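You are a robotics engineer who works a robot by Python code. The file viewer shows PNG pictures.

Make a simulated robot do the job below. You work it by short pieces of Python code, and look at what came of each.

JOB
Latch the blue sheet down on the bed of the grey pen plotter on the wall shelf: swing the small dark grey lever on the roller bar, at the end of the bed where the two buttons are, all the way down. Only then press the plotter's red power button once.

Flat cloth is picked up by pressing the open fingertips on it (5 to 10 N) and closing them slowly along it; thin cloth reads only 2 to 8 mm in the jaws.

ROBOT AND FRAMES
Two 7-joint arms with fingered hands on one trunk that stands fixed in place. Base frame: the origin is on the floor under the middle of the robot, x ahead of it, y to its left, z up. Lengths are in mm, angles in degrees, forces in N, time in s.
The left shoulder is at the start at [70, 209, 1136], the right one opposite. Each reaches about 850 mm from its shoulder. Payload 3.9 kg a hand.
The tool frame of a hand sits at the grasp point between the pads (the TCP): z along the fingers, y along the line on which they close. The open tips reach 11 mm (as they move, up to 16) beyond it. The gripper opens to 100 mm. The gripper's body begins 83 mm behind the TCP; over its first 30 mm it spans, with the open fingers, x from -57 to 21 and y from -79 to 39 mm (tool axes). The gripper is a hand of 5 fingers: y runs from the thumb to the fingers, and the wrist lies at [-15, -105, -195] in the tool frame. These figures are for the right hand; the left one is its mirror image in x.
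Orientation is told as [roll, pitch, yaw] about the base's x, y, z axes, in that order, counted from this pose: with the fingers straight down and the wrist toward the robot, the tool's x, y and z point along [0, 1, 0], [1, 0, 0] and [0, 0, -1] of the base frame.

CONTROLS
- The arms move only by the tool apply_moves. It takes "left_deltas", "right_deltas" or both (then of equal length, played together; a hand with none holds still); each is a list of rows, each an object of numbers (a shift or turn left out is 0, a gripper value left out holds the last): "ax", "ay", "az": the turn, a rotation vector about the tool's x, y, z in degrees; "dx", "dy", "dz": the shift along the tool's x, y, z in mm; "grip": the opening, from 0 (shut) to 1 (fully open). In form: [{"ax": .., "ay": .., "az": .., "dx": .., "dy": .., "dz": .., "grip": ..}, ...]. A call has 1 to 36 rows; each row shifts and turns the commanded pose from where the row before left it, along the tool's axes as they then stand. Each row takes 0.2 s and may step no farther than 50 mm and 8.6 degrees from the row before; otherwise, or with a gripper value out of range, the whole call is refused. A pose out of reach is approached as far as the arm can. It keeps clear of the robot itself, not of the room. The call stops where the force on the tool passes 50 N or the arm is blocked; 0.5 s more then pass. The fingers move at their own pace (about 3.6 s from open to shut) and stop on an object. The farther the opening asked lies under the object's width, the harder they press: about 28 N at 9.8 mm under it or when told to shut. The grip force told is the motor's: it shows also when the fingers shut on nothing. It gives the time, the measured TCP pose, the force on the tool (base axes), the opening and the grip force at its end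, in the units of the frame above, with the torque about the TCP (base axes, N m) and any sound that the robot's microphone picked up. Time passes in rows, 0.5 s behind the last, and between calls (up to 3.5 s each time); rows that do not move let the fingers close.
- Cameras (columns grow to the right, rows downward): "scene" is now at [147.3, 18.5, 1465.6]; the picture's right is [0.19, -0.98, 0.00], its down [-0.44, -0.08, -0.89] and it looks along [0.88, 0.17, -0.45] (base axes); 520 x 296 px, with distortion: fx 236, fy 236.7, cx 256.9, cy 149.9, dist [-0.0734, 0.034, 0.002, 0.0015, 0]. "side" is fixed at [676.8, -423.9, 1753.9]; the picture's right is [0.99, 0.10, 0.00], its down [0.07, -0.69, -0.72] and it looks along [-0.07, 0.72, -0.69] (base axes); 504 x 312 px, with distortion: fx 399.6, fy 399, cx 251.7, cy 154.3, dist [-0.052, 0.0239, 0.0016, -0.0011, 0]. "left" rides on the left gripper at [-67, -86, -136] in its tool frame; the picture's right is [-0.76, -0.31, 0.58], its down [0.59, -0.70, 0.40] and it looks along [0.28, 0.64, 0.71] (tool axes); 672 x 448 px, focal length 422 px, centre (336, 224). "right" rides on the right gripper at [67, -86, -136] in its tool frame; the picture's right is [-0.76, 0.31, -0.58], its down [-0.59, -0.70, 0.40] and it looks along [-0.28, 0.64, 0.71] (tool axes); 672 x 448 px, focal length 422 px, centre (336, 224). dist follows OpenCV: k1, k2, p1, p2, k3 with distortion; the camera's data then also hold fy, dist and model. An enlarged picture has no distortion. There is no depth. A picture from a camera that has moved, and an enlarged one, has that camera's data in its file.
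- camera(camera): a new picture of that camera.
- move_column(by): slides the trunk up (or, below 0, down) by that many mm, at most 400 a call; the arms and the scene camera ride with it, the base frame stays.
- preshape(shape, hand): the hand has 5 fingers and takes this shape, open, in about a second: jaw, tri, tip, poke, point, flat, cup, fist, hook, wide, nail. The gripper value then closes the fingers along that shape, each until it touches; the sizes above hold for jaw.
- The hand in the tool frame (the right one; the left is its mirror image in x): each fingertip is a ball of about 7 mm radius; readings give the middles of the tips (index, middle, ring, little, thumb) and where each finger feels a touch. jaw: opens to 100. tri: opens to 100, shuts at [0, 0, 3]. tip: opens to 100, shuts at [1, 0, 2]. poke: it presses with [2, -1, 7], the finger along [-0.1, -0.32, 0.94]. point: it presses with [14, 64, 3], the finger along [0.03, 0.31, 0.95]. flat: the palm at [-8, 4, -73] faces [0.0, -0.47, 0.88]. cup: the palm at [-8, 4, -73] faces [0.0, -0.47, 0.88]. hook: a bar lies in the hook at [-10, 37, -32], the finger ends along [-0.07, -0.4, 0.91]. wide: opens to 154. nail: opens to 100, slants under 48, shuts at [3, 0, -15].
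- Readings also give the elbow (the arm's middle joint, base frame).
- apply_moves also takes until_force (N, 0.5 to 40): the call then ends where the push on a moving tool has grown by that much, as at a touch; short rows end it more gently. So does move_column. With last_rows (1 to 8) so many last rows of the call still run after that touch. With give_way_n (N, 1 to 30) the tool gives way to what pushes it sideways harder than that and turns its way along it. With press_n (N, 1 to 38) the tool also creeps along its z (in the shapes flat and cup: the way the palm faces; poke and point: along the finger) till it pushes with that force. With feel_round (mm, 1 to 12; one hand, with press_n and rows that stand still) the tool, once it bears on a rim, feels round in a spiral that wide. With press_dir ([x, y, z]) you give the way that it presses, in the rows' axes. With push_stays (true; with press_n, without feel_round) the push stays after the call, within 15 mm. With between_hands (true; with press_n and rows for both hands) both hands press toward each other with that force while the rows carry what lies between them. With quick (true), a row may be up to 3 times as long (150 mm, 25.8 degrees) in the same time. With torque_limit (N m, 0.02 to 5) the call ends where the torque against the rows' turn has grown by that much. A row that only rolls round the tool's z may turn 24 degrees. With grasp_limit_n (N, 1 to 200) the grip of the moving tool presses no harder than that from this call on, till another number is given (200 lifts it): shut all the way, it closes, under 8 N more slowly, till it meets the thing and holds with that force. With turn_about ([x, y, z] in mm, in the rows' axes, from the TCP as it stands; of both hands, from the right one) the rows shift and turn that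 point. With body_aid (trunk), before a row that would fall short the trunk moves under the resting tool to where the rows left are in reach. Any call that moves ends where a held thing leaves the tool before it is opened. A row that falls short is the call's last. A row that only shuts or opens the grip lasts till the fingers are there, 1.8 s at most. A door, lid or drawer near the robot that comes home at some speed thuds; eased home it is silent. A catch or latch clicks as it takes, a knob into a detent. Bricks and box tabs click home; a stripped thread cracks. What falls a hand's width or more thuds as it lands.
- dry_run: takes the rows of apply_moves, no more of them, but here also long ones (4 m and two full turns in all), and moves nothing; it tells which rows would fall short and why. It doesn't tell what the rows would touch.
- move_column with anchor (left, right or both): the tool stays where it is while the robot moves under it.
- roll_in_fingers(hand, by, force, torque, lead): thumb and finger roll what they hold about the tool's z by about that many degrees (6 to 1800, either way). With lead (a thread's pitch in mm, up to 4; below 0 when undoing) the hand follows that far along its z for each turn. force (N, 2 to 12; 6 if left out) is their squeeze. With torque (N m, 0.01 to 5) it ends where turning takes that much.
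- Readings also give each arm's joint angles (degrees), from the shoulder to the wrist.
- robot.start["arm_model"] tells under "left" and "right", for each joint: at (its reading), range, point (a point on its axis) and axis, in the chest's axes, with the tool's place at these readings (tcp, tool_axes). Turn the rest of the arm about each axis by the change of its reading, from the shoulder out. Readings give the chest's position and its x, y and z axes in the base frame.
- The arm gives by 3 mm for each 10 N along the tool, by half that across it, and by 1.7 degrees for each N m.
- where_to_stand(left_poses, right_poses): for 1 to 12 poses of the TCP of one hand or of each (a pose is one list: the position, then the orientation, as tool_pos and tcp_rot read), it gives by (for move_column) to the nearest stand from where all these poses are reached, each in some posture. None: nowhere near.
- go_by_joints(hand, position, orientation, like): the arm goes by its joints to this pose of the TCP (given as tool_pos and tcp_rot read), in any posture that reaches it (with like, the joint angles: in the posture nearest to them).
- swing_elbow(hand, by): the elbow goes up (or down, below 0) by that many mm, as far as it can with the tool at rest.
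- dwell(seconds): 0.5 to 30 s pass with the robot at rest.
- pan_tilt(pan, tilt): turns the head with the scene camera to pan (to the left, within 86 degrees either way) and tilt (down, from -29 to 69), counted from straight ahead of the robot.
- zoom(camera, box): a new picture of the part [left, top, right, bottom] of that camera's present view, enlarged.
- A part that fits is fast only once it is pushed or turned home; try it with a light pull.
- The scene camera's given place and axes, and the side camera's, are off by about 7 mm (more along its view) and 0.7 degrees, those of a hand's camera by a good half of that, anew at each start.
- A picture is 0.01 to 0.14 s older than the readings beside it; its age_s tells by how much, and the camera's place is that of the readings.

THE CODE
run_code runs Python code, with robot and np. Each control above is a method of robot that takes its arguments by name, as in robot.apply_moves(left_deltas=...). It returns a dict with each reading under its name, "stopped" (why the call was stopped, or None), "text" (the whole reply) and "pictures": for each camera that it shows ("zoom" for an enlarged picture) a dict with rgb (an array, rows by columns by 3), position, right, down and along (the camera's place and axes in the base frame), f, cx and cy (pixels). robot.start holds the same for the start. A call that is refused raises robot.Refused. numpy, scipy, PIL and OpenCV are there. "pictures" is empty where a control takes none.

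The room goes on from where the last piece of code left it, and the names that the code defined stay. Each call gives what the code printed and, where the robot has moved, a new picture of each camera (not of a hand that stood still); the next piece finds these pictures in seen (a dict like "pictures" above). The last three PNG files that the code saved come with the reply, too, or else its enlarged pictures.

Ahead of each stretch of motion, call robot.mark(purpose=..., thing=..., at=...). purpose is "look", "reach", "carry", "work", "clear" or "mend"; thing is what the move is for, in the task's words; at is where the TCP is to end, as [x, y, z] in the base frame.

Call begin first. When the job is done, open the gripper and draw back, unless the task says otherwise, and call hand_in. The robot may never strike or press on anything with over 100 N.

Request:
begin()

```text
The code runs in /workdir/runs/start0.
t: 0.0
left_tool_pos: [511.6, 313.0, 1346.6]
left_tcp_rot: [0.0, 0.0, 4.3]
left_ft_force: [0.4, -0.4, -0.1]
left_moment: [0.0, -0.01, -0.01]
left_grip_width: 99.5
left_gripper_force: 0.1
left_shape: jaw
left_fingertips: [[-5.8, 56.1, 0.4], [11.1, 57.9, 4.3], [28.0, 57.6, -0.1], [42.7, 52.7, -21.7], [-0.6, -57.9, 3.1]]
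left_joint angles: [133.3, 51.1, 101.1, 73.2, 34.8, 137.2, 153.1]
left_elbow: [216.0, 416.4, 1278.5]
right_tool_pos: [517.0, -148.3, 1364.3]
right_tcp_rot: [-0.1, 0.0, 4.3]
right_ft_force: [-0.5, 0.0, -0.2]
right_moment: [0.01, 0.01, 0.0]
right_grip_width: 100.1
right_gripper_force: 0.1
right_shape: jaw
right_fingertips: [[5.8, 54.8, -0.1], [-11.1, 57.1, 4.4], [-28.1, 57.8, -0.2], [-43.4, 53.4, -21.1], [0.4, -58.1, 2.7]]
right_joint angles: [169.6, 21.8, 39.1, 70.3, -11.4, -94.3, 50.1]
right_elbow: [143.9, -299.5, 1402.4]
trunk travel left (down, up): [-777.0, 63.0]
chest position: [0.4, -0.6, 1136.7]
chest axes: [[1.0, 0.0, 0.0], [0.0, 1.0, 0.0], [0.0, 0.0, 1.0]]
head pan, tilt: [10.8, 26.5]
at 0 s; pictures: scene, right, left, side
```

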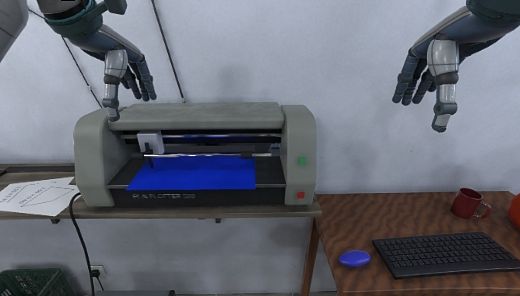

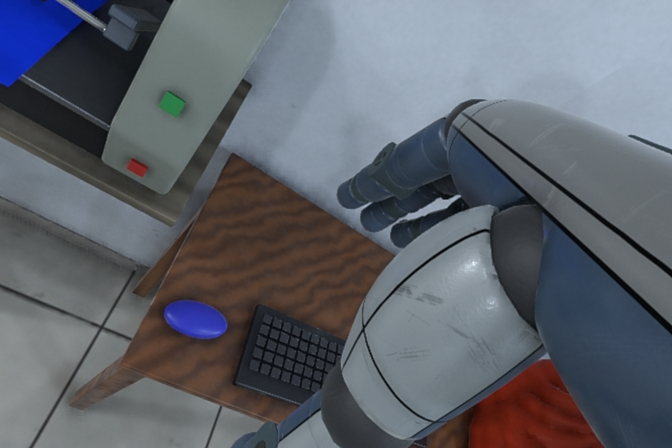

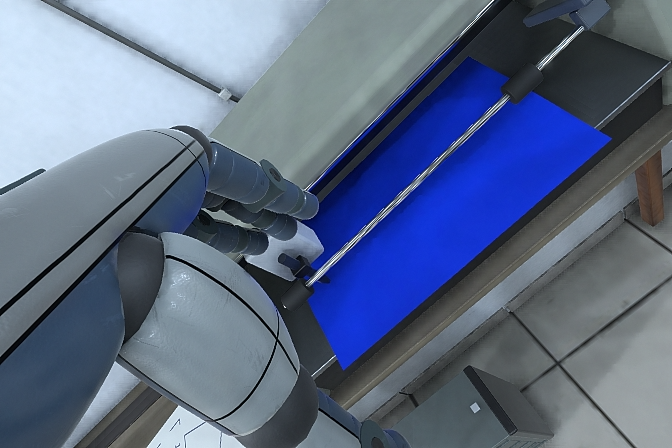

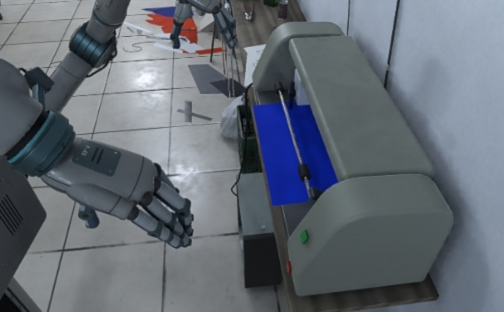

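```python
from PIL import Image
print(robot.start.keys())
for k,p in robot.start['pictures'].items():
    print(k,{a:b for a,b in p.items() if a!='rgb'})
Z={}
def zoom(cam,box,name):
    r=robot.zoom(camera=cam,box=box)
    p=r['pictures']['zoom']; Z[name]=p
    Image.fromarray(np.array(p['rgb'],dtype=np.uint8)).save(name+'.png')
    print(name,np.array(p['rgb']).shape,{a:b for a,b in p.items() if a!='rgb'})
    return p
zoom('scene',[230,120,330,210],'s1')
zoom('right',[60,0,220,110],'r1')
zoom('left',[490,0,650,110],'l1')
```

```text
dict_keys(['stopped', 'text', 't', 'left_tool_pos', 'left_tcp_rot', 'left_ft_force', 'left_moment', 'left_grip_width', 'left_gripper_force', 'left_shape', 'left_fingertips', 'left_joint angles', 'left_elbow', 'right_tool_pos', 'right_tcp_rot', 'right_ft_force', 'right_moment', 'right_grip_width', 'right_gripper_force', 'right_shape', 'right_fingertips', 'right_joint angles', 'right_elbow', 'trunk travel left (down, up)', 'chest position', 'chest axes', 'head pan, tilt', 'pictures', 'arm_model'])
scene {'position': array([ 147.3,   18.5, 1465.6]), 'right': array([ 0.1867, -0.9824,  0.    ]), 'down': array([-0.439 , -0.0834, -0.8946]), 'along': array([ 0.8789,  0.167 , -0.4468]), 'f': 236.0, 'cx': 256.9, 'cy': 149.9, 'fy': 236.7, 'dist': array([-0.0734,  0.034 ,  0.002 ,  0.0015,  0.    ]), 'model': 'radial', 'age_s': 0.035}
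right {'position': array([ 425.9,  -88.5, 1499.7]), 'right': array([ 0.363 , -0.7319,  0.5767]), 'down': array([-0.6569, -0.6399, -0.3987]), 'along': array([ 0.6609, -0.2341, -0.713 ]), 'f': 421.7, 'cx': 336.0, 'cy': 224.0, 'age_s': 0.046}
left {'position': array([ 429. ,  239.2, 1482.9]), 'right': array([-0.2488, -0.7778, -0.5771]), 'down': array([-0.7449,  0.5345, -0.3993]), 'along': array([ 0.619 ,  0.3305, -0.7125]), 'f': 421.7, 'cx': 336.0, 'cy': 224.0, 'age_s': 0.036}
side {'position': array([ 676.8, -423.9, 1753.9]), 'right': array([0.9949, 0.1009, 0.    ]), 'down': array([ 0.0696, -0.6863, -0.724 ]), 'along': array([-0.073 ,  0.7203, -0.6898]), 'f': 399.6, 'cx': 251.7, 'cy': 154.3, 'fy': 399.0, 'dist': array([-0.052 ,  0.0239,  0.0016, -0.0011,  0.    ]), 'model': 'radial', 'age_s': 0.024}
s1 (295, 520, 3) {'position': array([ 147.3,   18.5, 1465.6]), 'right': array([ 0.1867, -0.9824,  0.    ]), 'down': array([-0.439 , -0.0834, -0.8946]), 'along': array([ 0.8789,  0.167 , -0.4468]), 'f': 769.8, 'cx': 183.7, 'cy': 98.1, 'age_s': 0.035}
r1 (448, 672, 3) {'position': array([ 425.9,  -88.5, 1499.7]), 'right': array([ 0.363 , -0.7319,  0.5767]), 'down': array([-0.6569, -0.6399, -0.3987]), 'along': array([ 0.6609, -0.2341, -0.713 ]), 'f': 1717.4, 'cx': 1134.3, 'cy': 912.3, 'age_s': 0.046}
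l1 (448, 672, 3) {'position': array([ 429. ,  239.2, 1482.9]), 'right': array([-0.2488, -0.7778, -0.5771]), 'down': array([-0.7449,  0.5345, -0.3993]), 'along': array([ 0.619 ,  0.3305, -0.7125]), 'f': 1717.4, 'cx': -617.0, 'cy': 912.3, 'age_s': 0.036}
at 0 s; pictures: s1.png, r1.png, l1.png
```

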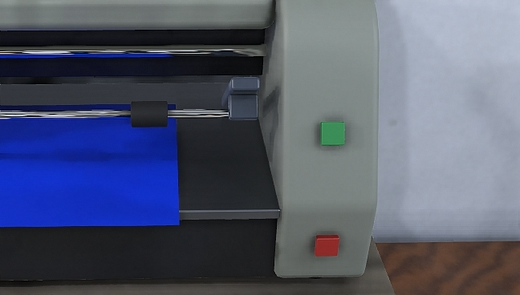

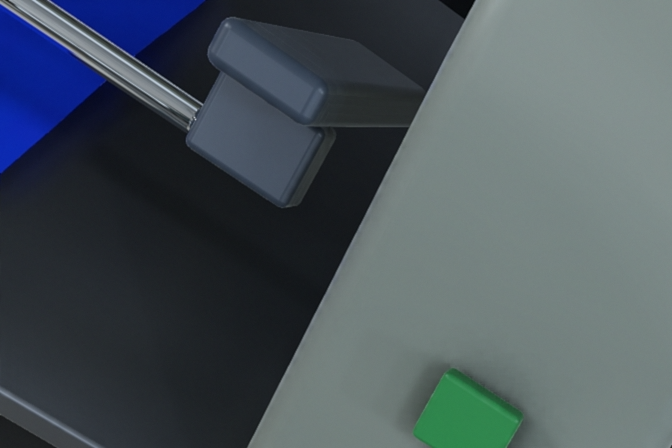

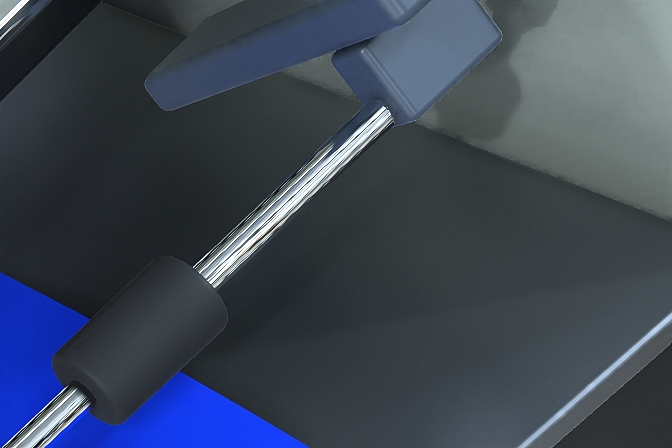

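```python
zoom('scene',[255,130,305,165],'s2')
zoom('side',[270,150,370,250],'d1')
zoom('side',[230,130,430,312],'d2')
for n in ['s2','d1','d2']:
    im=Image.open(n+'.png'); im.resize((im.width*2,im.height*2),Image.LANCZOS).save(n+'.png')
```

```text
s2 (295, 520, 3) {'position': array([ 147.3,   18.5, 1465.6]), 'right': array([ 0.1867, -0.9824,  0.    ]), 'down': array([-0.439 , -0.0834, -0.8946]), 'along': array([ 0.8789,  0.167 , -0.4468]), 'f': 1987.2, 'cx': 64.8, 'cy': 168.0, 'age_s': 0.035}
d1 (313, 504, 3) {'position': array([ 676.8, -423.9, 1753.9]), 'right': array([0.9949, 0.1009, 0.    ]), 'down': array([ 0.0696, -0.6863, -0.724 ]), 'along': array([-0.073 ,  0.7203, -0.6898]), 'f': 1239.1, 'cx': 38.7, 'cy': 13.5, 'age_s': 0.024}
d2 (313, 504, 3) {'position': array([ 676.8, -423.9, 1753.9]), 'right': array([0.9949, 0.1009, 0.    ]), 'down': array([ 0.0696, -0.6863, -0.724 ]), 'along': array([-0.073 ,  0.7203, -0.6898]), 'f': 675.5, 'cx': 117.1, 'cy': 41.8, 'age_s': 0.024}
at 0 s; pictures: s2.png, d1.png, d2.png
```

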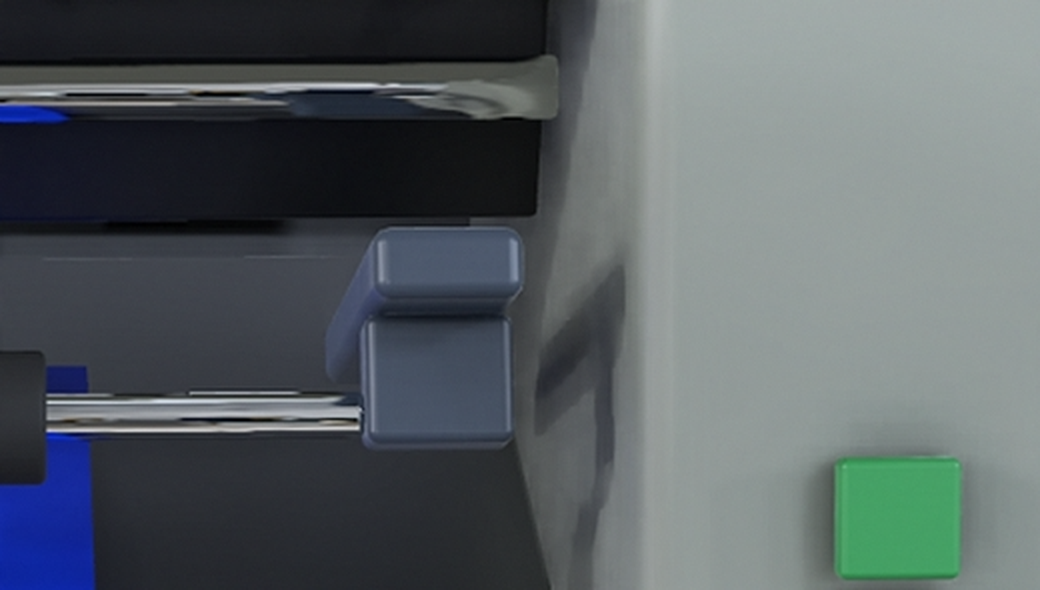

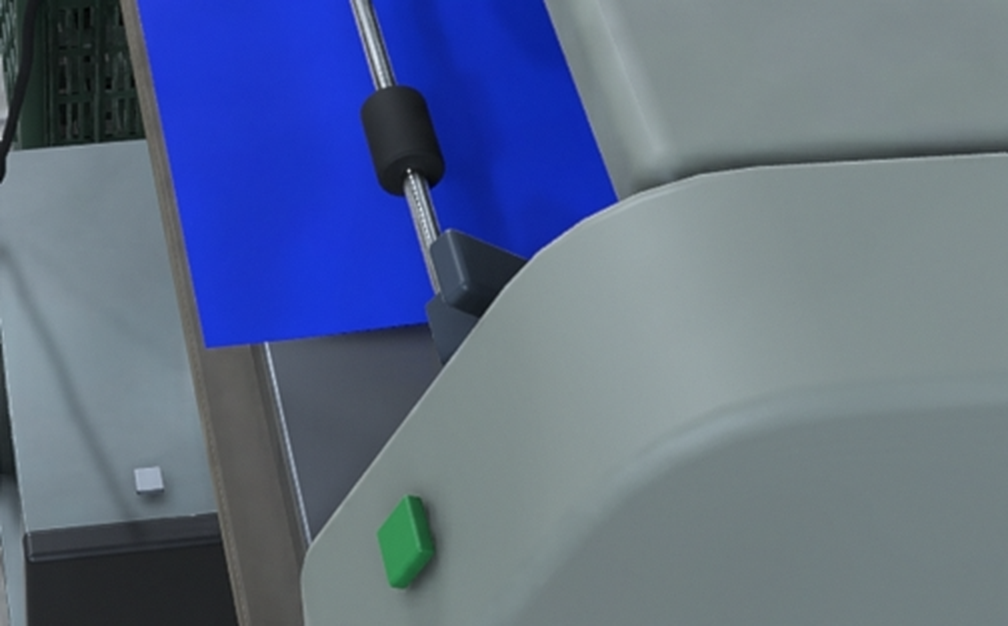

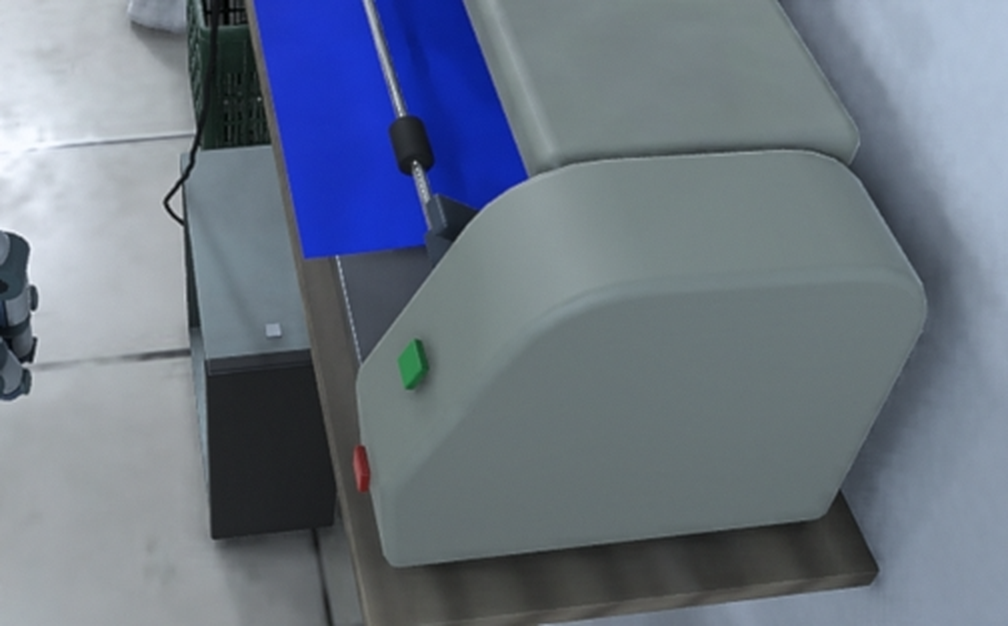

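```python
zoom('right',[80,70,240,200],'r2')
zoom('right',[0,0,300,200],'r3')
zoom('left',[440,0,672,155],'l2')
```

```text
r2 (448, 672, 3) {'position': array([ 425.9,  -88.5, 1499.7]), 'right': array([ 0.363 , -0.7319,  0.5767]), 'down': array([-0.6569, -0.6399, -0.3987]), 'along': array([ 0.6609, -0.2341, -0.713 ]), 'f': 1453.2, 'cx': 942.5, 'cy': 530.7, 'age_s': 0.046}
r3 (448, 672, 3) {'position': array([ 425.9,  -88.5, 1499.7]), 'right': array([ 0.363 , -0.7319,  0.5767]), 'down': array([-0.6569, -0.6399, -0.3987]), 'along': array([ 0.6609, -0.2341, -0.713 ]), 'f': 944.6, 'cx': 752.6, 'cy': 501.8, 'age_s': 0.046}
l2 (448, 672, 3) {'position': array([ 429. ,  239.2, 1482.9]), 'right': array([-0.2488, -0.7778, -0.5771]), 'down': array([-0.7449,  0.5345, -0.3993]), 'along': array([ 0.619 ,  0.3305, -0.7125]), 'f': 1218.8, 'cx': -299.1, 'cy': 647.4, 'age_s': 0.036}
at 0 s; pictures: r2.png, r3.png, l2.png
```

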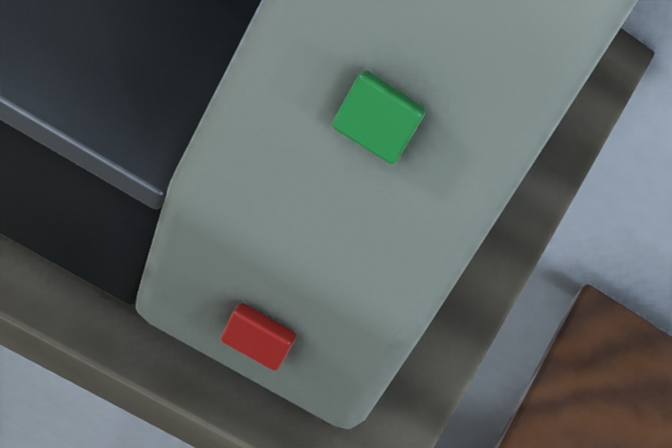

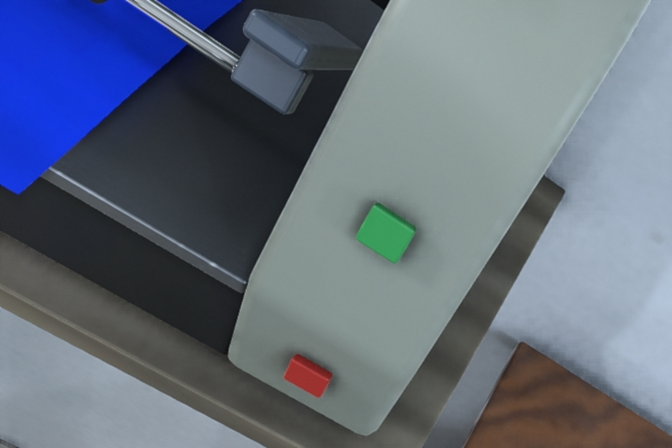

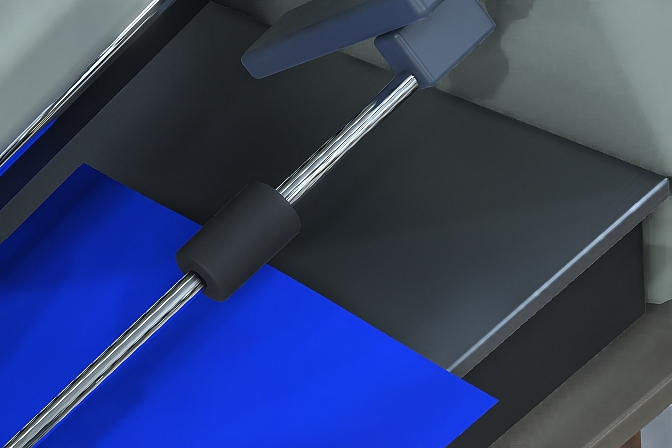

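```python
def ray(p,u,v):
    d=np.array(p['right'])*(u-p['cx'])/p['f']+np.array(p['down'])*(v-p['cy'])/p.get('fy',p['f'])+np.array(p['along'])
    return np.array(p['position'],float),d/np.linalg.norm(d)
def tri(obs,name=''):
    A=np.zeros((3,3));b=np.zeros(3);R=[]
    for n,u,v in obs:
        o,d=ray(Z[n],u,v);M=np.eye(3)-np.outer(d,d);A+=M;b+=M@o;R.append((o,M))
    x=np.linalg.solve(A,b)
    print(name,x.round(1),[round(float(np.linalg.norm(M@(x-o))),1) for o,M in R]);return x
OBS={
'green':[('s1',333,134),('r2',376,121),('d1',398/2,545/2)],
'red':[('s1',327,247),('r2',256,342),('d2',357/2,470/2)],
'sheet_fr':[('s1',179.5,224),('r3',18,194),('l2',498,401),('d1',205/2,348/2)],
'bar_end':[('s2',361/2,412/2),('r1',194,118),('l1',383,111)],
'lever_tip':[('s2',448/2,265/2),('r1',266,72)],
'lever_tipL':[('s2',378/2,236/2),('r1',229,21),('d1',449/2,232/2)],
'lever_tipR':[('s2',517/2,234/2),('r1',322,88),('d1',465/2,287/2)],
'blk_BL':[('s2',367/2,442/2),('r1',189,142),('l1',412,119)],
'blk_BR':[('s2',508/2,439/2),('r1',285,204),('l1',500,39)],
'blk_TL':[('s2',367/2,322/2),('l1',365,49)],
'blk_TR':[('s2',508/2,320/2),('r1',328,133)],
'bed_FR':[('s1',279,210),('r2',163,194),('l2',667,179)],
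'lev_rear_low':[('s2',329/2,380/2),('l1',164,110)],
'lev_rear_up':[('s2',326/2,338/2),('l1',145,83)],
'sheet_rear':[('s1',176,104),('l2',83,163)],
'roller_R':[('s1',168,113.5),('d1',409/2,174/2),('l1',203,280)],
'side_BL':[('s1',275,277),('r2',137,312)],
'side_BR':[('s1',364,275),('r2',355,428),('d2',390/2,566/2)],
}
P={k:tri(v,k) for k,v in OBS.items()}
print(robot.start['arm_model'])
```

```text
green [ 726.7    4.2 1148.1] [3.7, 5.9, 2.8]
red [7.0580e+02 1.0000e-01 1.0464e+03] [3.4, 5.9, 3.0]
sheet_fr [ 666.4  124.8 1083.6] [4.1, 5.8, 2.8, 3.3]
bar_end [ 739.3   96.4 1155.2] [5.4, 3.8, 2.3]
lever_tip [ 727.3   78.8 1191.1] [3.6, 3.6]
lever_tipL [ 737.9   92.1 1187.5] [3.0, 5.3, 2.6]
lever_tipR [ 742.2   70.2 1187.7] [3.6, 5.7, 2.6]
blk_BL [ 734.6   93.8 1152.5] [4.6, 3.4, 2.0]
blk_BR [ 739.7   71.  1152.4] [4.9, 3.6, 1.9]
blk_TL [ 753.3   92.9 1163.2] [0.9, 0.9]
blk_TR [ 742.5   69.9 1174.5] [3.4, 3.4]
bed_FR [ 704.4   45.3 1083.5] [4.8, 3.9, 2.7]
lev_rear_low [ 833.3  109.7 1110.3] [0.7, 0.7]
lev_rear_up [ 838.   110.7 1117.6] [0.1, 0.1]
sheet_rear [ 890.8  169.2 1078.6] [1.1, 1.1]
roller_R [ 730.8  144.7 1153.1] [1.5, 1.3, 2.1]
side_BL [ 704.8   43.  1010.9] [3.3, 3.3]
side_BR [ 729.3  -36.1 1003.1] [3.7, 5.5, 2.1]
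{'left': {'at': [133.27, 51.14, 101.08, 73.18, 34.8, 137.17, 153.12], 'range': [[-66.0, 170.0], [-23.0, 147.0], [-147.0, 147.0], [2.0, 144.0], [-164.0, 164.0], [-164.0, 164.0], [-172.0, 172.0]], 'point': [[70.0, 139.5, 0.0], [70.0, 208.7, 0.0], [109.5, 276.0, 37.2], [214.2, 414.8, 143.6], [281.6, 403.0, 232.0], [405.0, 319.5, 406.1], [438.0, 322.0, 362.1]], 'axis': [[0.0, -1.0, 0.0], [-0.6855, 0.0, 0.7281], [-0.4569, -0.7786, -0.4301], [0.7816, -0.1205, -0.612], [-0.5387, 0.3642, -0.7597], [-0.6698, 0.7242, 0.1638], [-0.6002, -0.0451, 0.7986]], 'slides': [False, False, False, False, False, False, False], 'tcp': [511.1, 312.5, 211.1], 'tool_axes': [[-0.0749, 0.9972, 0.0], [0.9972, 0.0749, 0.0001], [0.0001, 0.0, -1.0]]}, 'right': {'at': [169.6, 21.85, 39.13, 70.31, -11.37, -94.28, 50.1], 'range': [[-66.0, 170.0], [-23.0, 147.0], [-147.0, 147.0], [2.0, 144.0], [-164.0, 164.0], [-164.0, 164.0], [-172.0, 172.0]], 'point': [[70.0, -139.5, 0.0], [70.0, -208.7, 0.0], [84.5, -240.9, 78.9], [142.2, -298.6, 265.7], [226.6, -268.9, 332.7], [413.2, -171.3, 422.8], [446.3, -168.8, 378.9]], 'axis': [[0.0, -1.0, 0.0], [0.9836, 0.0, -0.1805], [0.1676, -0.3722, 0.9129], [-0.5686, 0.72, 0.3979], [0.8147, 0.4262, 0.3932], [0.8708, -0.4916, 0.0004], [0.6002, 0.0451, -0.7986]], 'slides': [False, False, False, False, False, False, False], 'tcp': [517.0, -148.4, 227.9], 'tool_axes': [[-0.0749, 0.9972, 0.0], [0.9972, 0.0749, 0.0001], [0.0001, 0.0001, -1.0]]}}
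at 0 s; pictures: none, as the robot has not moved
```

```python
from scipy.spatial.transform import Rotation as Rot
from PIL import ImageDraw
R0=np.array([[0,1,0],[1,0,0],[0,0,-1.]]).T
def Rm(rpy): return Rot.from_euler('xyz',rpy,degrees=True).as_matrix()@R0
def proj(p,X):
    d=np.array(X)-p['position'];z=d@p['along']
    return np.array([p['cx']+p['f']*(d@p['right'])/z,p['cy']+p.get('fy',p['f'])*(d@p['down'])/z]),z
S=robot.start
def tips(r,h): return np.array(r[h+'_tool_pos'])+np.array(r[h+'_fingertips'])@Rm(r[h+'_tcp_rot']).T
TL=tips(S,'left');TR=tips(S,'right')
def overlay(name,pts,rad=7,sc=2):
    p=Z[name];im=Image.fromarray(np.array(p['rgb'],dtype=np.uint8));im=im.resize((im.width*sc,im.height*sc),Image.LANCZOS);d=ImageDraw.Draw(im)
    for X in pts:
        (u,v),z=proj(p,X);r=p['f']*rad/z*sc;u*=sc;v*=sc
        d.ellipse([u-r,v-r,u+r,v+r],outline=(255,255,0));print(name,round(u),round(v),round(r))
    im.save(name+'.png')
zoom('scene',[90,70,180,125],'sL');overlay('sL',TL)
zoom('scene',[380,80,470,135],'sR');overlay('sR',TR)
zoom('side',[70,180,210,260],'dR');overlay('dR',TR)
```

```text
sL (295, 520, 3) {'position': array([ 147.3,   18.5, 1465.6]), 'right': array([ 0.1867, -0.9824,  0.    ]), 'down': array([-0.439 , -0.0834, -0.8946]), 'along': array([ 0.8789,  0.167 , -0.4468]), 'f': 1201.1, 'cx': 899.6, 'cy': 422.9, 'age_s': 0.035}
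sL 734 325 36
sL 662 340 35
sL 576 316 35
sL 464 209 36
sL 333 526 45
sR (295, 520, 3) {'position': array([ 147.3,   18.5, 1465.6]), 'right': array([ 0.1867, -0.9824,  0.    ]), 'down': array([-0.439 , -0.0834, -0.8946]), 'along': array([ 0.8789,  0.167 , -0.4468]), 'f': 1210.0, 'cx': -627.5, 'cy': 373.5, 'age_s': 0.035}
sR 187 237 43
sR 283 264 43
sR 400 238 43
sR 560 115 45
sR 618 502 58
dR (313, 504, 3) {'position': array([ 676.8, -423.9, 1753.9]), 'right': array([0.9949, 0.1009, 0.    ]), 'down': array([ 0.0696, -0.6863, -0.724 ]), 'along': array([-0.073 ,  0.7203, -0.6898]), 'f': 1419.6, 'cx': 652.1, 'cy': -79.4, 'age_s': 0.024}
dR 855 305 41
dR 858 404 42
dR 844 475 43
dR 785 481 46
dR 190 327 41
at 0 s; pictures: sL.png, sR.png, dR.png
```

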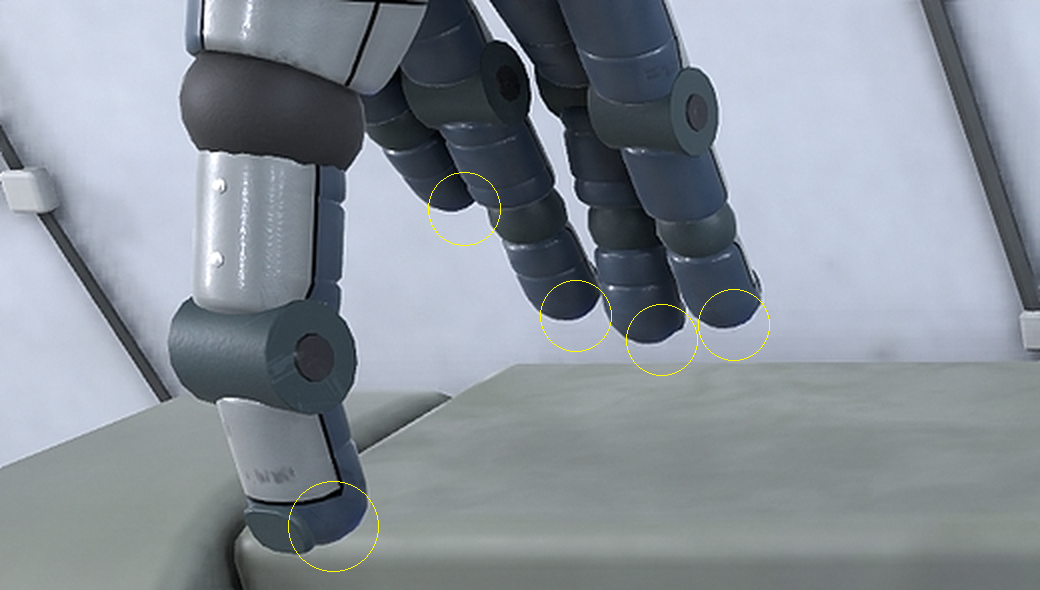

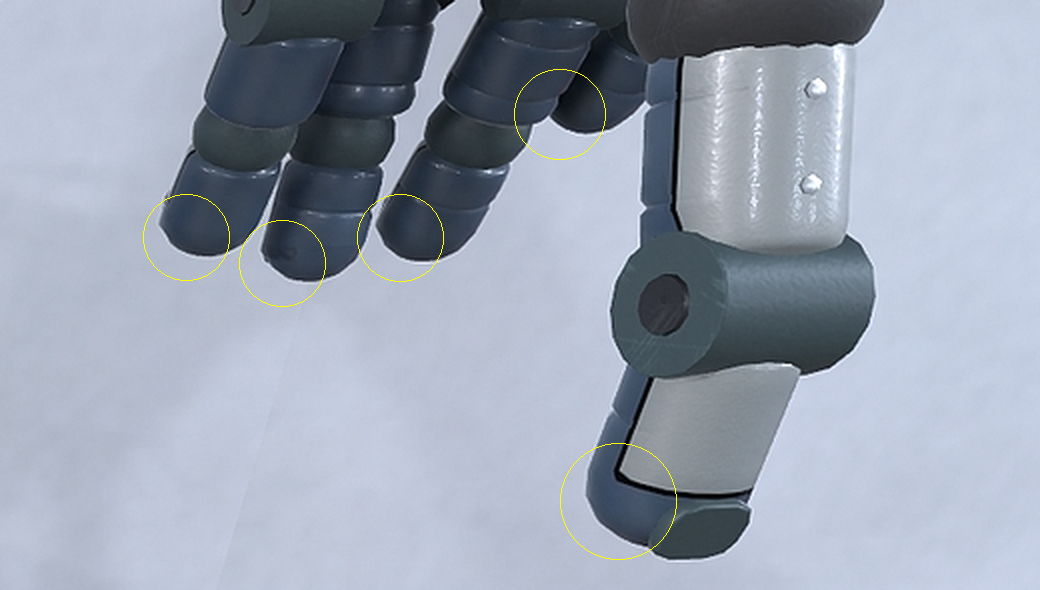

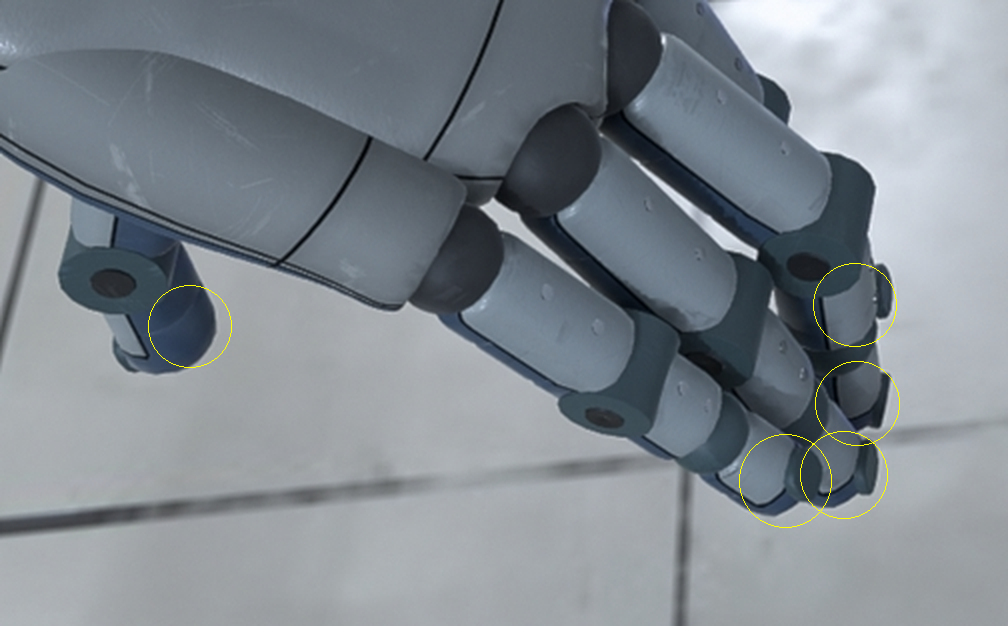

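```python
zoom('left',[190,160,370,280],'lL');overlay('lL',TL,sc=1)
zoom('right',[310,150,490,270],'rR');overlay('rR',TR,sc=1)
zoom('scene',[100,95,330,220],'s3');overlay('s3',[],sc=2)
```

```text
lL (448, 672, 3) {'position': array([ 429. ,  239.2, 1482.9]), 'right': array([-0.2488, -0.7778, -0.5771]), 'down': array([-0.7449,  0.5345, -0.3993]), 'along': array([ 0.619 ,  0.3305, -0.7125]), 'f': 1574.3, 'cx': 545.1, 'cy': 238.9, 'age_s': 0.036}
lL 455 160 53
lL 378 238 51
lL 269 299 51
lL 78 330 54
lL 782 1085 80
rR (448, 672, 3) {'position': array([ 425.9,  -88.5, 1499.7]), 'right': array([ 0.363 , -0.7319,  0.5767]), 'down': array([-0.6569, -0.6399, -0.3987]), 'along': array([ 0.6609, -0.2341, -0.713 ]), 'f': 1574.3, 'cx': 97.1, 'cy': 276.3, 'age_s': 0.046}
rR 184 203 54
rR 260 280 52
rR 374 336 51
rR 566 369 55
rR -147 1139 81
s3 (295, 520, 3) {'position': array([ 147.3,   18.5, 1465.6]), 'right': array([ 0.1867, -0.9824,  0.    ]), 'down': array([-0.439 , -0.0834, -0.8946]), 'along': array([ 0.8789,  0.167 , -0.4468]), 'f': 519.6, 'cx': 357.4, 'cy': 130.9, 'age_s': 0.035}
at 0 s; pictures: lL.png, rR.png, s3.png
```

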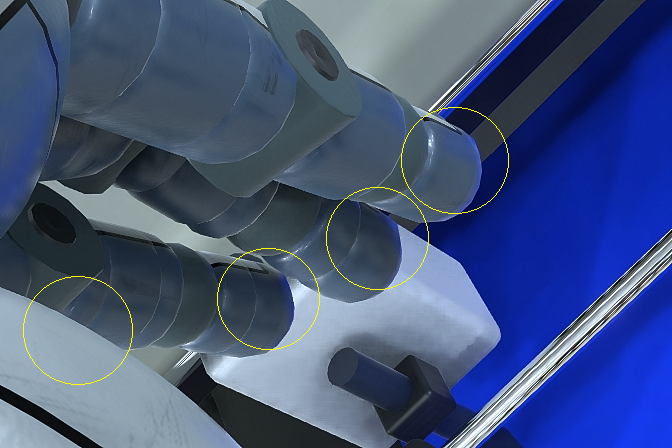

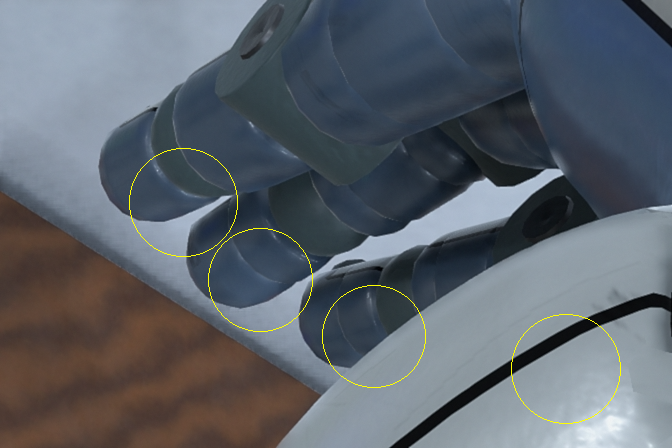

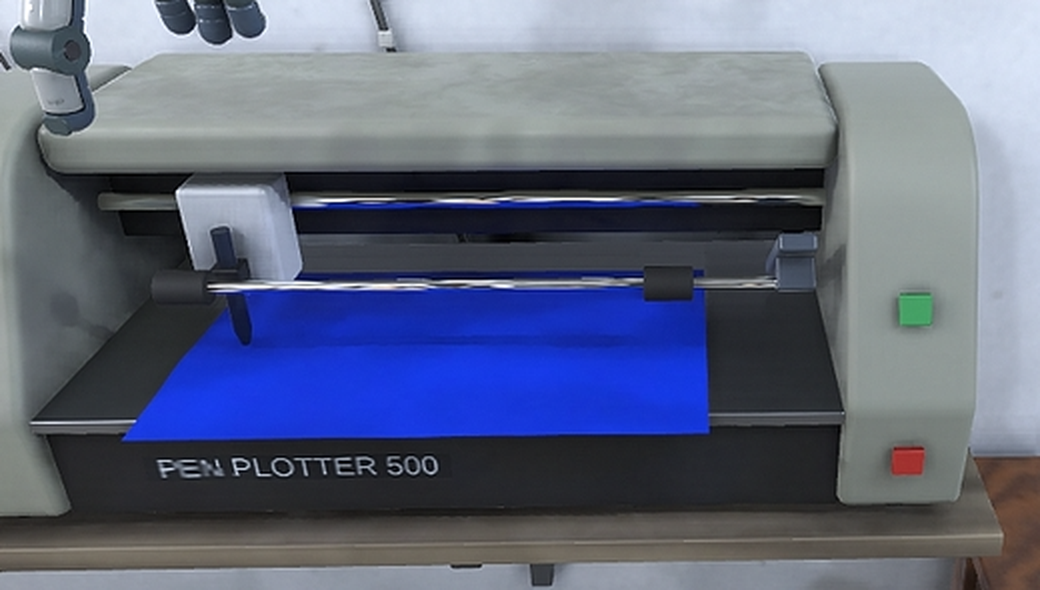

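```python
import cv2
from scipy.optimize import least_squares
Z['l0']=S['pictures']['left'];Z['r0']=S['pictures']['right']
def und(cam,u,v):
    p=S['pictures'][cam];K=np.array([[p['f'],0,p['cx']],[0,p['fy'],p['cy']],[0,0,1]])
    return tuple(cv2.undistortPoints(np.array([[[u,v]]],float),K,p['dist'],P=K)[0,0])
Z['d0']=S['pictures']['side']
O=dict(OBS)
for k in ['side_BR','blk_TR','roller_R']: O.pop(k)
O['sheet_fl']=[('s3',122/2,441/2),('l0',343.5,370),('d0',*und('side',253.5,106))]
O['roller_R']=[('s1',149.5,114),('d1',402/2,141/2),('l1',140,341)]
O['roller_L']=[('s3',182/2,287/2),('l0',297,294),('d0',*und('side',279,87.5))]
O['shelf_rear']=[('r2',655,51),('d2',838/2,489/2)]
O.pop('shelf_rear')
KN=[('sL',718/2,292/2,TL[0]),('sL',648/2,306/2,TL[1]),('sL',562/2,285/2,TL[2]),('sL',446/2,175/2,TL[3]),('sL',313/2,502/2,TL[4]),
('sR',208/2,213/2,TR[0]),('sR',308/2,238/2,TR[1]),('sR',424/2,218/2,TR[2]),('sR',590/2,88/2,TR[3]),('sR',648/2,487/2,TR[4]),
('dR',838/2,295/2,TR[0]),('dR',838/2,395/2,TR[1]),('dR',828/2,466/2,TR[2]),('dR',768/2,470/2,TR[3]),('dR',175/2,325/2,TR[4]),
('lL',428,168,TL[0]),('lL',350,251,TL[1]),('lL',243,306,TL[2]),('rR',153,167,TR[0]),('rR',239,255,TR[1]),('rR',351,316,TR[2])]
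cams='srld'
def corr(p,c):
    q=dict(p);A=np.array([p['right'],p['down'],p['along']]).T
    q['position']=p['position']+A@c[:3];B=A@Rot.from_rotvec(np.radians(c[3:])).as_matrix()
    q['right'],q['down'],q['along']=B.T;return q
keys=list(O)
X0=np.array([tri(O[k],k) for k in keys])
def res(x):
    C={c:x[6*i:6*i+6] for i,c in enumerate(cams)};X=x[24:].reshape(-1,3);r=[]
    for c in cams:
        s=1 if c in 'sd' else .55
        r+=list(C[c]/np.array([3.5,3.5,6,.45,.45,.45])/s)
    for k,Xk in zip(keys,X):
        for n,u,v in O[k]:
            uv,z=proj(corr(Z[n],C[n[0]]),Xk);r+=list((uv-[u,v])*z/Z[n]['f']/1.0)
    for n,u,v,Xk in KN:
        uv,z=proj(corr(Z[n],C[n[0]]),Xk);r+=list((uv-[u,v])*z/Z[n]['f']/1.5)
    D=dict(zip(keys,X))
    r+=[D['sheet_fl'][2]-D['sheet_fr'][2],D['sheet_rear'][2]-D['sheet_fr'][2],D['roller_L'][2]-D['roller_R'][2],D['bar_end'][2]-D['roller_R'][2]]
    return np.array(r)
sol=least_squares(res,np.r_[np.zeros(24),X0.ravel()],loss='soft_l1')
C={c:sol.x[6*i:6*i+6] for i,c in enumerate(cams)};P=dict(zip(keys,sol.x[24:].reshape(-1,3)))
print(sol.cost,np.abs(sol.fun).max());print({c:v.round(2) for c,v in C.items()})
d=P['roller_L']-P['bar_end'];yaw=np.degrees(np.arctan2(-d[0],d[1]));print('yaw',yaw)
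d=P['sheet_fl']-P['sheet_fr'];print(np.degrees(np.arctan2(-d[0],d[1])))
RP=Rot.from_euler('z',yaw,degrees=True).as_matrix();OP=np.r_[P['bed_FR'][:2],0]
def toP(X): return (np.array(X)-OP)@RP
def frP(x): return np.array(x)@RP.T+OP
for k in keys: print(k,P[k].round(1),toP(P[k]).round(1))
```

```text
green [ 726.7    4.2 1148.1] [3.7, 5.9, 2.8]
red [7.0580e+02 1.0000e-01 1.0464e+03] [3.4, 5.9, 3.0]
sheet_fr [ 666.4  124.8 1083.6] [4.1, 5.8, 2.8, 3.3]
bar_end [ 739.3   96.4 1155.2] [5.4, 3.8, 2.3]
lever_tip [ 727.3   78.8 1191.1] [3.6, 3.6]
lever_tipL [ 737.9   92.1 1187.5] [3.0, 5.3, 2.6]
lever_tipR [ 742.2   70.2 1187.7] [3.6, 5.7, 2.6]
blk_BL [ 734.6   93.8 1152.5] [4.6, 3.4, 2.0]
blk_BR [ 739.7   71.  1152.4] [4.9, 3.6, 1.9]
blk_TL [ 753.3   92.9 1163.2] [0.9, 0.9]
bed_FR [ 704.4   45.3 1083.5] [4.8, 3.9, 2.7]
lev_rear_low [ 833.3  109.7 1110.3] [0.7, 0.7]
lev_rear_up [ 838.   110.7 1117.6] [0.1, 0.1]
sheet_rear [ 890.8  169.2 1078.6] [1.1, 1.1]
side_BL [ 704.8   43.  1010.9] [3.3, 3.3]
sheet_fl [ 592.2  472.1 1083.2] [1.3, 2.3, 1.1]
roller_R [ 728.7  161.5 1151.4] [2.0, 1.5, 2.4]
roller_L [ 660.   460.7 1156.5] [1.7, 2.1, 0.8]
15.771449655176323 2.663344589632307
{'s': array([-1.96,  2.42,  5.6 , -0.11,  0.23, -0.14]), 'r': array([ 2.82,  2.68,  8.79, -0.22,  0.31, -0.13]), 'l': array([ 2.98, -0.96, -0.33, -0.15,  0.12,  0.11]), 'd': array([ 0.97, -0.45,  2.64, -0.33,  0.2 ,  0.17])}
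yaw 12.246046386871885
12.008411513602224
green [7.3060e+02 6.0000e-01 1.1431e+03] [  12.3  -43.1 1143.1]
red [ 709.7   -3.9 1041.4] [  -9.1  -43.1 1041.4]
sheet_fr [ 670.4  121.3 1076.4] [ -20.9   87.6 1076.4]
bar_end [ 745.6   92.  1146.6] [  46.4   43.  1146.6]
lever_tip [ 742.7   77.6 1177.2] [  40.5   29.6 1177.2]
lever_tipL [ 742.6   88.9 1181.5] [  42.8   40.6 1181.5]
lever_tipR [ 746.8   66.9 1181.9] [  42.1   18.2 1181.9]
blk_BL [ 740.7   89.1 1144.1] [  40.9   41.2 1144.1]
blk_BR [ 745.5   66.2 1144.3] [  40.7   17.8 1144.3]
blk_TL [ 749.6   91.2 1161.9] [  50.    41.4 1161.9]
bed_FR [ 709.5   40.2 1075.3] [   0.     0.  1075.3]
lev_rear_low [ 829.5  107.6 1108.8] [ 131.6   40.5 1108.8]
lev_rear_up [ 834.   108.6 1116.1] [ 136.2   40.5 1116.1]
sheet_rear [ 887.7  166.7 1076.4] [ 201.    85.8 1076.4]
side_BL [718.   39.4 994.6] [  8.2  -2.6 994.6]
sheet_fl [ 595.7  472.6 1075.6] [ -19.4  446.8 1075.6]
roller_R [ 731.   159.6 1146.6] [  46.4  112.1 1146.6]
roller_L [ 665.2  462.8 1147.2] [  46.4  422.5 1147.2]
at 0 s; pictures: none, as the robot has not moved
```

```python
def hit(n,u,v,axis,val):
    o,d=ray(corr(Z[n],C[n[0]]),u,v);o=toP(o);d=d@RP
    return (o+d*(val-o[axis])/d[axis]).round(1)
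for nm,a in [('cover front',('d1',620/2,200/2)),('panel',('d1',445/2,365/2)),('panel',('d1',308/2,552/2)),('panel',('d1',540/2,250/2))]: print(nm,hit(*a,1,0))
print('shelf edge',hit('s3',900/2,535/2,2,990),hit('r2',100,368,2,990))
TIP=np.array([-14,64,3.]);FD=np.array([-0.03,0.31,0.95]);TC=TIP-7*FD
def rows_to(p0,Ra,poses):
    rows=[];p=np.array(p0,float);R=Ra
    for q,Q in poses:
        d=R.T@(q-p);a=Rot.from_matrix(R.T@Q).as_rotvec(degrees=True)
        rows.append(dict(dx=float(d[0]),dy=float(d[1]),dz=float(d[2]),ax=float(a[0]),ay=float(a[1]),az=float(a[2])));p=q;R=Q
    return rows
def pose(cP,rpy):
    R=Rm(rpy);return frP(cP)-R@TC,R
PIV=np.array([133.5,1112.]);VL=29.5
def lev(a,r=100,h=12.5):
    a=np.radians(a);return np.array([PIV[0]-r*np.cos(a)+h*np.sin(a),VL,PIV[1]+r*np.sin(a)+h*np.cos(a)])
print(lev(35),lev(0))
for rp,rb in [([0,0,8],[0,-55,10]),([0,5,4.3],[0,-60,8]),([0,-8,8],[0,-45,10])]:
    ps=[pose(lev(35)+[0,0,28],rp),pose(lev(35),rp),pose(lev(17),rp),pose(lev(-3),rp),pose(lev(0)+[-20,0,25],rp),pose([-70,0,1110],(np.array(rp)+rb)/2),pose([-50,-43,1043],rb),pose([-12,-43,1041],rb)]
    r=robot.dry_run(left_deltas=rows_to(S['left_tool_pos'],Rm(S['left_tcp_rot']),ps));print(rp,rb,r['text'])
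```

```text
cover front [  76.2    0.  1236.7]
panel [  33.4    0.  1169.2]
panel [  -1.9    0.  1078.4]
panel [  55.8   -0.  1218.2]
shelf edge [-18.7 -40.1 990. ] [-16.2  -3.7 990. ]
[  58.75450103   29.5        1179.59704419] [  33.5   29.5 1124.5]
[0, 0, 8] [0, -55, 10] left hand would fall short: row 7, 8 (row 7: joint 3, 7 at its end (1 is at the shoulder); short by 95.0 mm and 25.0 degrees; another posture of the arm reaches the last pose; with body_aid the robot looks for a place from which the rows are in reach)
left fingertips at the last pose, as now bent (base frame): [[704.0, 3.0, 1034.0], [706.0, 20.0, 1033.0], [700.0, 36.0, 1036.0], [678.0, 48.0, 1044.0], [642.0, -2.0, 939.0]]
[0, 5, 4.3] [0, -60, 8] left hand would fall short: row 7, 8 (row 7: joint 3, 7 at its end (1 is at the shoulder); short by 103.0 mm and 30.0 degrees; another posture of the arm reaches the last pose; with body_aid the robot looks for a place from which the rows are in reach)
left fingertips at the last pose, as now bent (base frame): [[705.0, 3.0, 1034.0], [707.0, 20.0, 1033.0], [702.0, 37.0, 1036.0], [679.0, 48.0, 1042.0], [651.0, 1.0, 934.0]]
[0, -8, 8] [0, -45, 10] left hand would fall short: row 7, 8 (row 7: joint 3, 7 at its end (1 is at the shoulder); short by 82.0 mm and 15.0 degrees; another posture of the arm reaches the last pose; with body_aid the robot looks for a place from which the rows are in reach)
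left fingertips at the last pose, as now bent (base frame): [[703.0, 2.0, 1034.0], [704.0, 20.0, 1033.0], [699.0, 36.0, 1036.0], [678.0, 48.0, 1047.0], [625.0, -5.0, 952.0]]
at 0 s; pictures: scene, side
```

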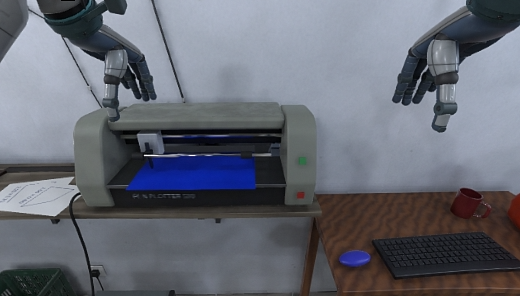

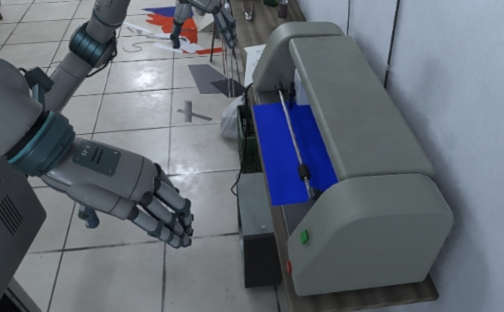

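```python
TCr=TC*[-1,1,1]
def poseR(cP,rpy):
    R=Rm(rpy);return frP(cP)-R@TCr,R
for rb in [[0,-55,12],[0,-45,12],[0,-65,12],[20,-55,12],[-20,-55,12]]:
    ps=[poseR([-50,-43,1043],rb),poseR([-12,-43,1041],rb)]
    r=robot.dry_run(right_deltas=rows_to(S['right_tool_pos'],Rm(S['right_tcp_rot']),ps));print('R',rb,r['text'].split('\n')[0])
rp=[0,0,8]
for rb in [[0,-30,10],[0,-40,-10],[20,-40,-10],[-20,-40,0],[-30,-40,20],[-40,-40,10]]:
    ps=[pose(lev(35)+[0,0,28],rp),pose(lev(35),rp),pose(lev(17),rp),pose(lev(-3),rp),pose(lev(0)+[-20,0,25],rp),pose([-70,0,1110],(np.array(rp)+rb)/2),pose([-50,-43,1043],rb),pose([-12,-43,1041],rb)]
    r=robot.dry_run(left_deltas=rows_to(S['left_tool_pos'],Rm(S['left_tcp_rot']),ps));print('L',rb,r['text'].split('\n')[0])
print(r.keys())
```

```text
R [0, -55, 12] every row is in reach
R [0, -45, 12] every row is in reach
R [0, -65, 12] right hand would fall short: row 1, 2 (row 1: joint 5, 7 at its end (1 is at the shoulder); short by 31.0 mm and 5.0 degrees; another posture of the arm reaches the last pose; with body_aid the robot looks for a place from which the rows are in reach)
R [20, -55, 12] right hand would fall short: row 1 (row 1: joint 3, 5 at its end (1 is at the shoulder); short by 13.0 mm and 2.0 degrees; another posture of the arm reaches the last pose; with body_aid the robot looks for a place from which the rows are in reach)
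R [-20, -55, 12] every row is in reach
L [0, -30, 10] left hand would fall short: row 7, 8 (row 7: joint 3, 7 at its end (1 is at the shoulder); short by 38.0 mm and 6.0 degrees; another posture of the arm reaches the last pose; with body_aid the robot looks for a place from which the rows are in reach)
L [0, -40, -10] left hand would fall short: row 7, 8 (row 7: joint 3, 7 at its end (1 is at the shoulder); short by 87.0 mm and 19.0 degrees; another posture of the arm reaches the last pose; with body_aid the robot looks for a place from which the rows are in reach)
L [20, -40, -10] left hand would fall short: row 7, 8 (row 7: joint 3, 7 at its end (1 is at the shoulder); short by 17.0 mm and 4.0 degrees; another posture of the arm reaches the last pose; with body_aid the robot looks for a place from which the rows are in reach)
L [-20, -40, 0] left hand would fall short: row 6, 7, 8 (row 6: joint 3, 7 at its end (1 is at the shoulder); short by 45.0 mm and 11.0 degrees; another posture of the arm reaches the last pose; with body_aid the robot looks for a place from which the rows are in reach)
L [-30, -40, 20] left hand would fall short: row 6, 7, 8 (row 6: joint 3, 7 at its end (1 is at the shoulder); short by 59.0 mm and 14.0 degrees; another posture of the arm reaches the last pose; with body_aid the robot looks for a place from which the rows are in reach)
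L [-40, -40, 10] left hand would fall short: row 6, 7, 8 (row 6: joint 3, 7 at its end (1 is at the shoulder); short by 70.0 mm and 19.0 degrees; another posture of the arm reaches the last pose; with body_aid the robot looks for a place from which the rows are in reach)
dict_keys(['stopped', 'text', 'left hand would fall short', 'left fingertips at the last pose, as now bent (base frame)', 'pictures'])
at 0 s; pictures: scene, side
```

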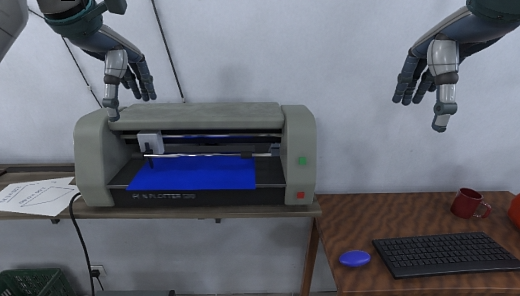

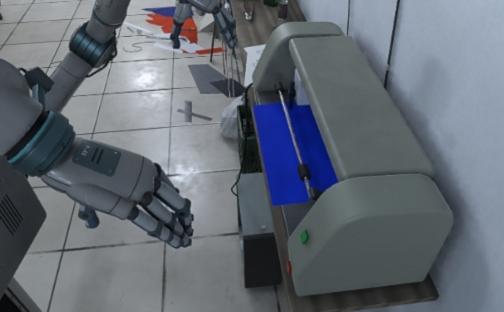

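```python
from scipy.spatial.transform import Slerp
CMD={h:(np.array(S[h+'_tool_pos'],float),Rm(S[h+'_tcp_rot'])) for h in ['left','right']}
def ease(n):
    t=np.arange(1,n+1)/n;return t*t*(3-2*t)
def line(a,b,n):
    sl=Slerp([0,1],Rot.from_matrix([a[1],b[1]]))
    return [(a[0]+(b[0]-a[0])*s,sl(s).as_matrix()) for s in ease(n)]
def show(r,h):
    print('t',r['t'],'stopped',r['stopped'])
    for k in r:
        if k.startswith(h) or 'sound' in k or 'chest pos' in k or 'hear' in k: print(' ',k,r[k])
    print('  tips P',toP(tips(r,h)).round(1).tolist())
rp=[0,0,8]
hov=pose([56,VL,1206],rp)
robot.mark(purpose='reach',thing='small dark grey lever on the roller bar',at=hov[0].round(1).tolist())
r=robot.preshape(shape='point',hand='left');show(r,'left')
TC=np.array(r['left_fingertips'][0]);hov=pose([56,VL,1206],rp)
CMD['left']=(np.array(r['left_tool_pos'],float),Rm(r['left_tcp_rot']))
r=robot.apply_moves(left_deltas=rows_to(*CMD['left'],line(CMD['left'],hov,14)));CMD['left']=hov
show(r,'left');print(hov[0])
```

```text
t 1.6 stopped None
  left_tool_pos [511.5, 313.0, 1346.6]
  left_tcp_rot [0.0, 0.0, 4.3]
  left_ft_force [-1.2, -0.1, -0.4]
  left_moment [0.0, -0.03, -0.01]
  left_grip_width 0.3
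  left_gripper_force 0.0
  left_shape point
  left_fingertips [[-13.9, 65.0, -5.5], [10.6, -19.4, -41.8], [23.3, -19.8, -39.3], [36.0, -17.3, -44.7], [-19.8, 33.8, -24.1]]
  left_joint angles [133.3, 51.1, 101.1, 73.2, 34.8, 137.2, 153.1]
  left_elbow [216.0, 416.4, 1278.5]
  chest position [0.3, -0.6, 1136.7]
  tips P [[-73.1, 285.9, 1352.1], [-153.3, 321.8, 1388.4], [-152.0, 334.4, 1385.9], [-147.7, 346.7, 1391.3], [-104.8, 284.3, 1370.7]]
t 4.8 stopped None
  left_tool_pos [689.6, 86.0, 1199.5]
  left_tcp_rot [-0.1, 0.2, 7.8]
  left_ft_force [-0.2, 0.1, 0.8]
  left_moment [0.02, 0.01, -0.02]
  left_grip_width 93.2
  left_gripper_force 0.0
  left_shape point
  left_fingertips [[-13.7, 61.6, -3.7], [10.3, -19.3, -44.5], [23.0, -22.1, -51.0], [33.8, -19.3, -55.1], [-18.0, 29.7, -24.1]]
  left_joint angles [98.7, 9.3, 130.4, 51.4, 0.2, 122.6, 172.7]
  left_elbow [353.5, 230.9, 1199.3]
  left joints allow a turn about the tool's z of [60.0, -20.0]
  chest position [0.4, -0.7, 1136.8]
  tips P [[50.7, 30.6, 1203.0], [-28.0, 60.8, 1244.0], [-29.7, 73.7, 1250.5], [-26.1, 84.3, 1254.6], [18.6, 28.8, 1223.5]]
[ 691.62677081   85.57888944 1200.5       ]
at 5 s; pictures: scene, left, side
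```

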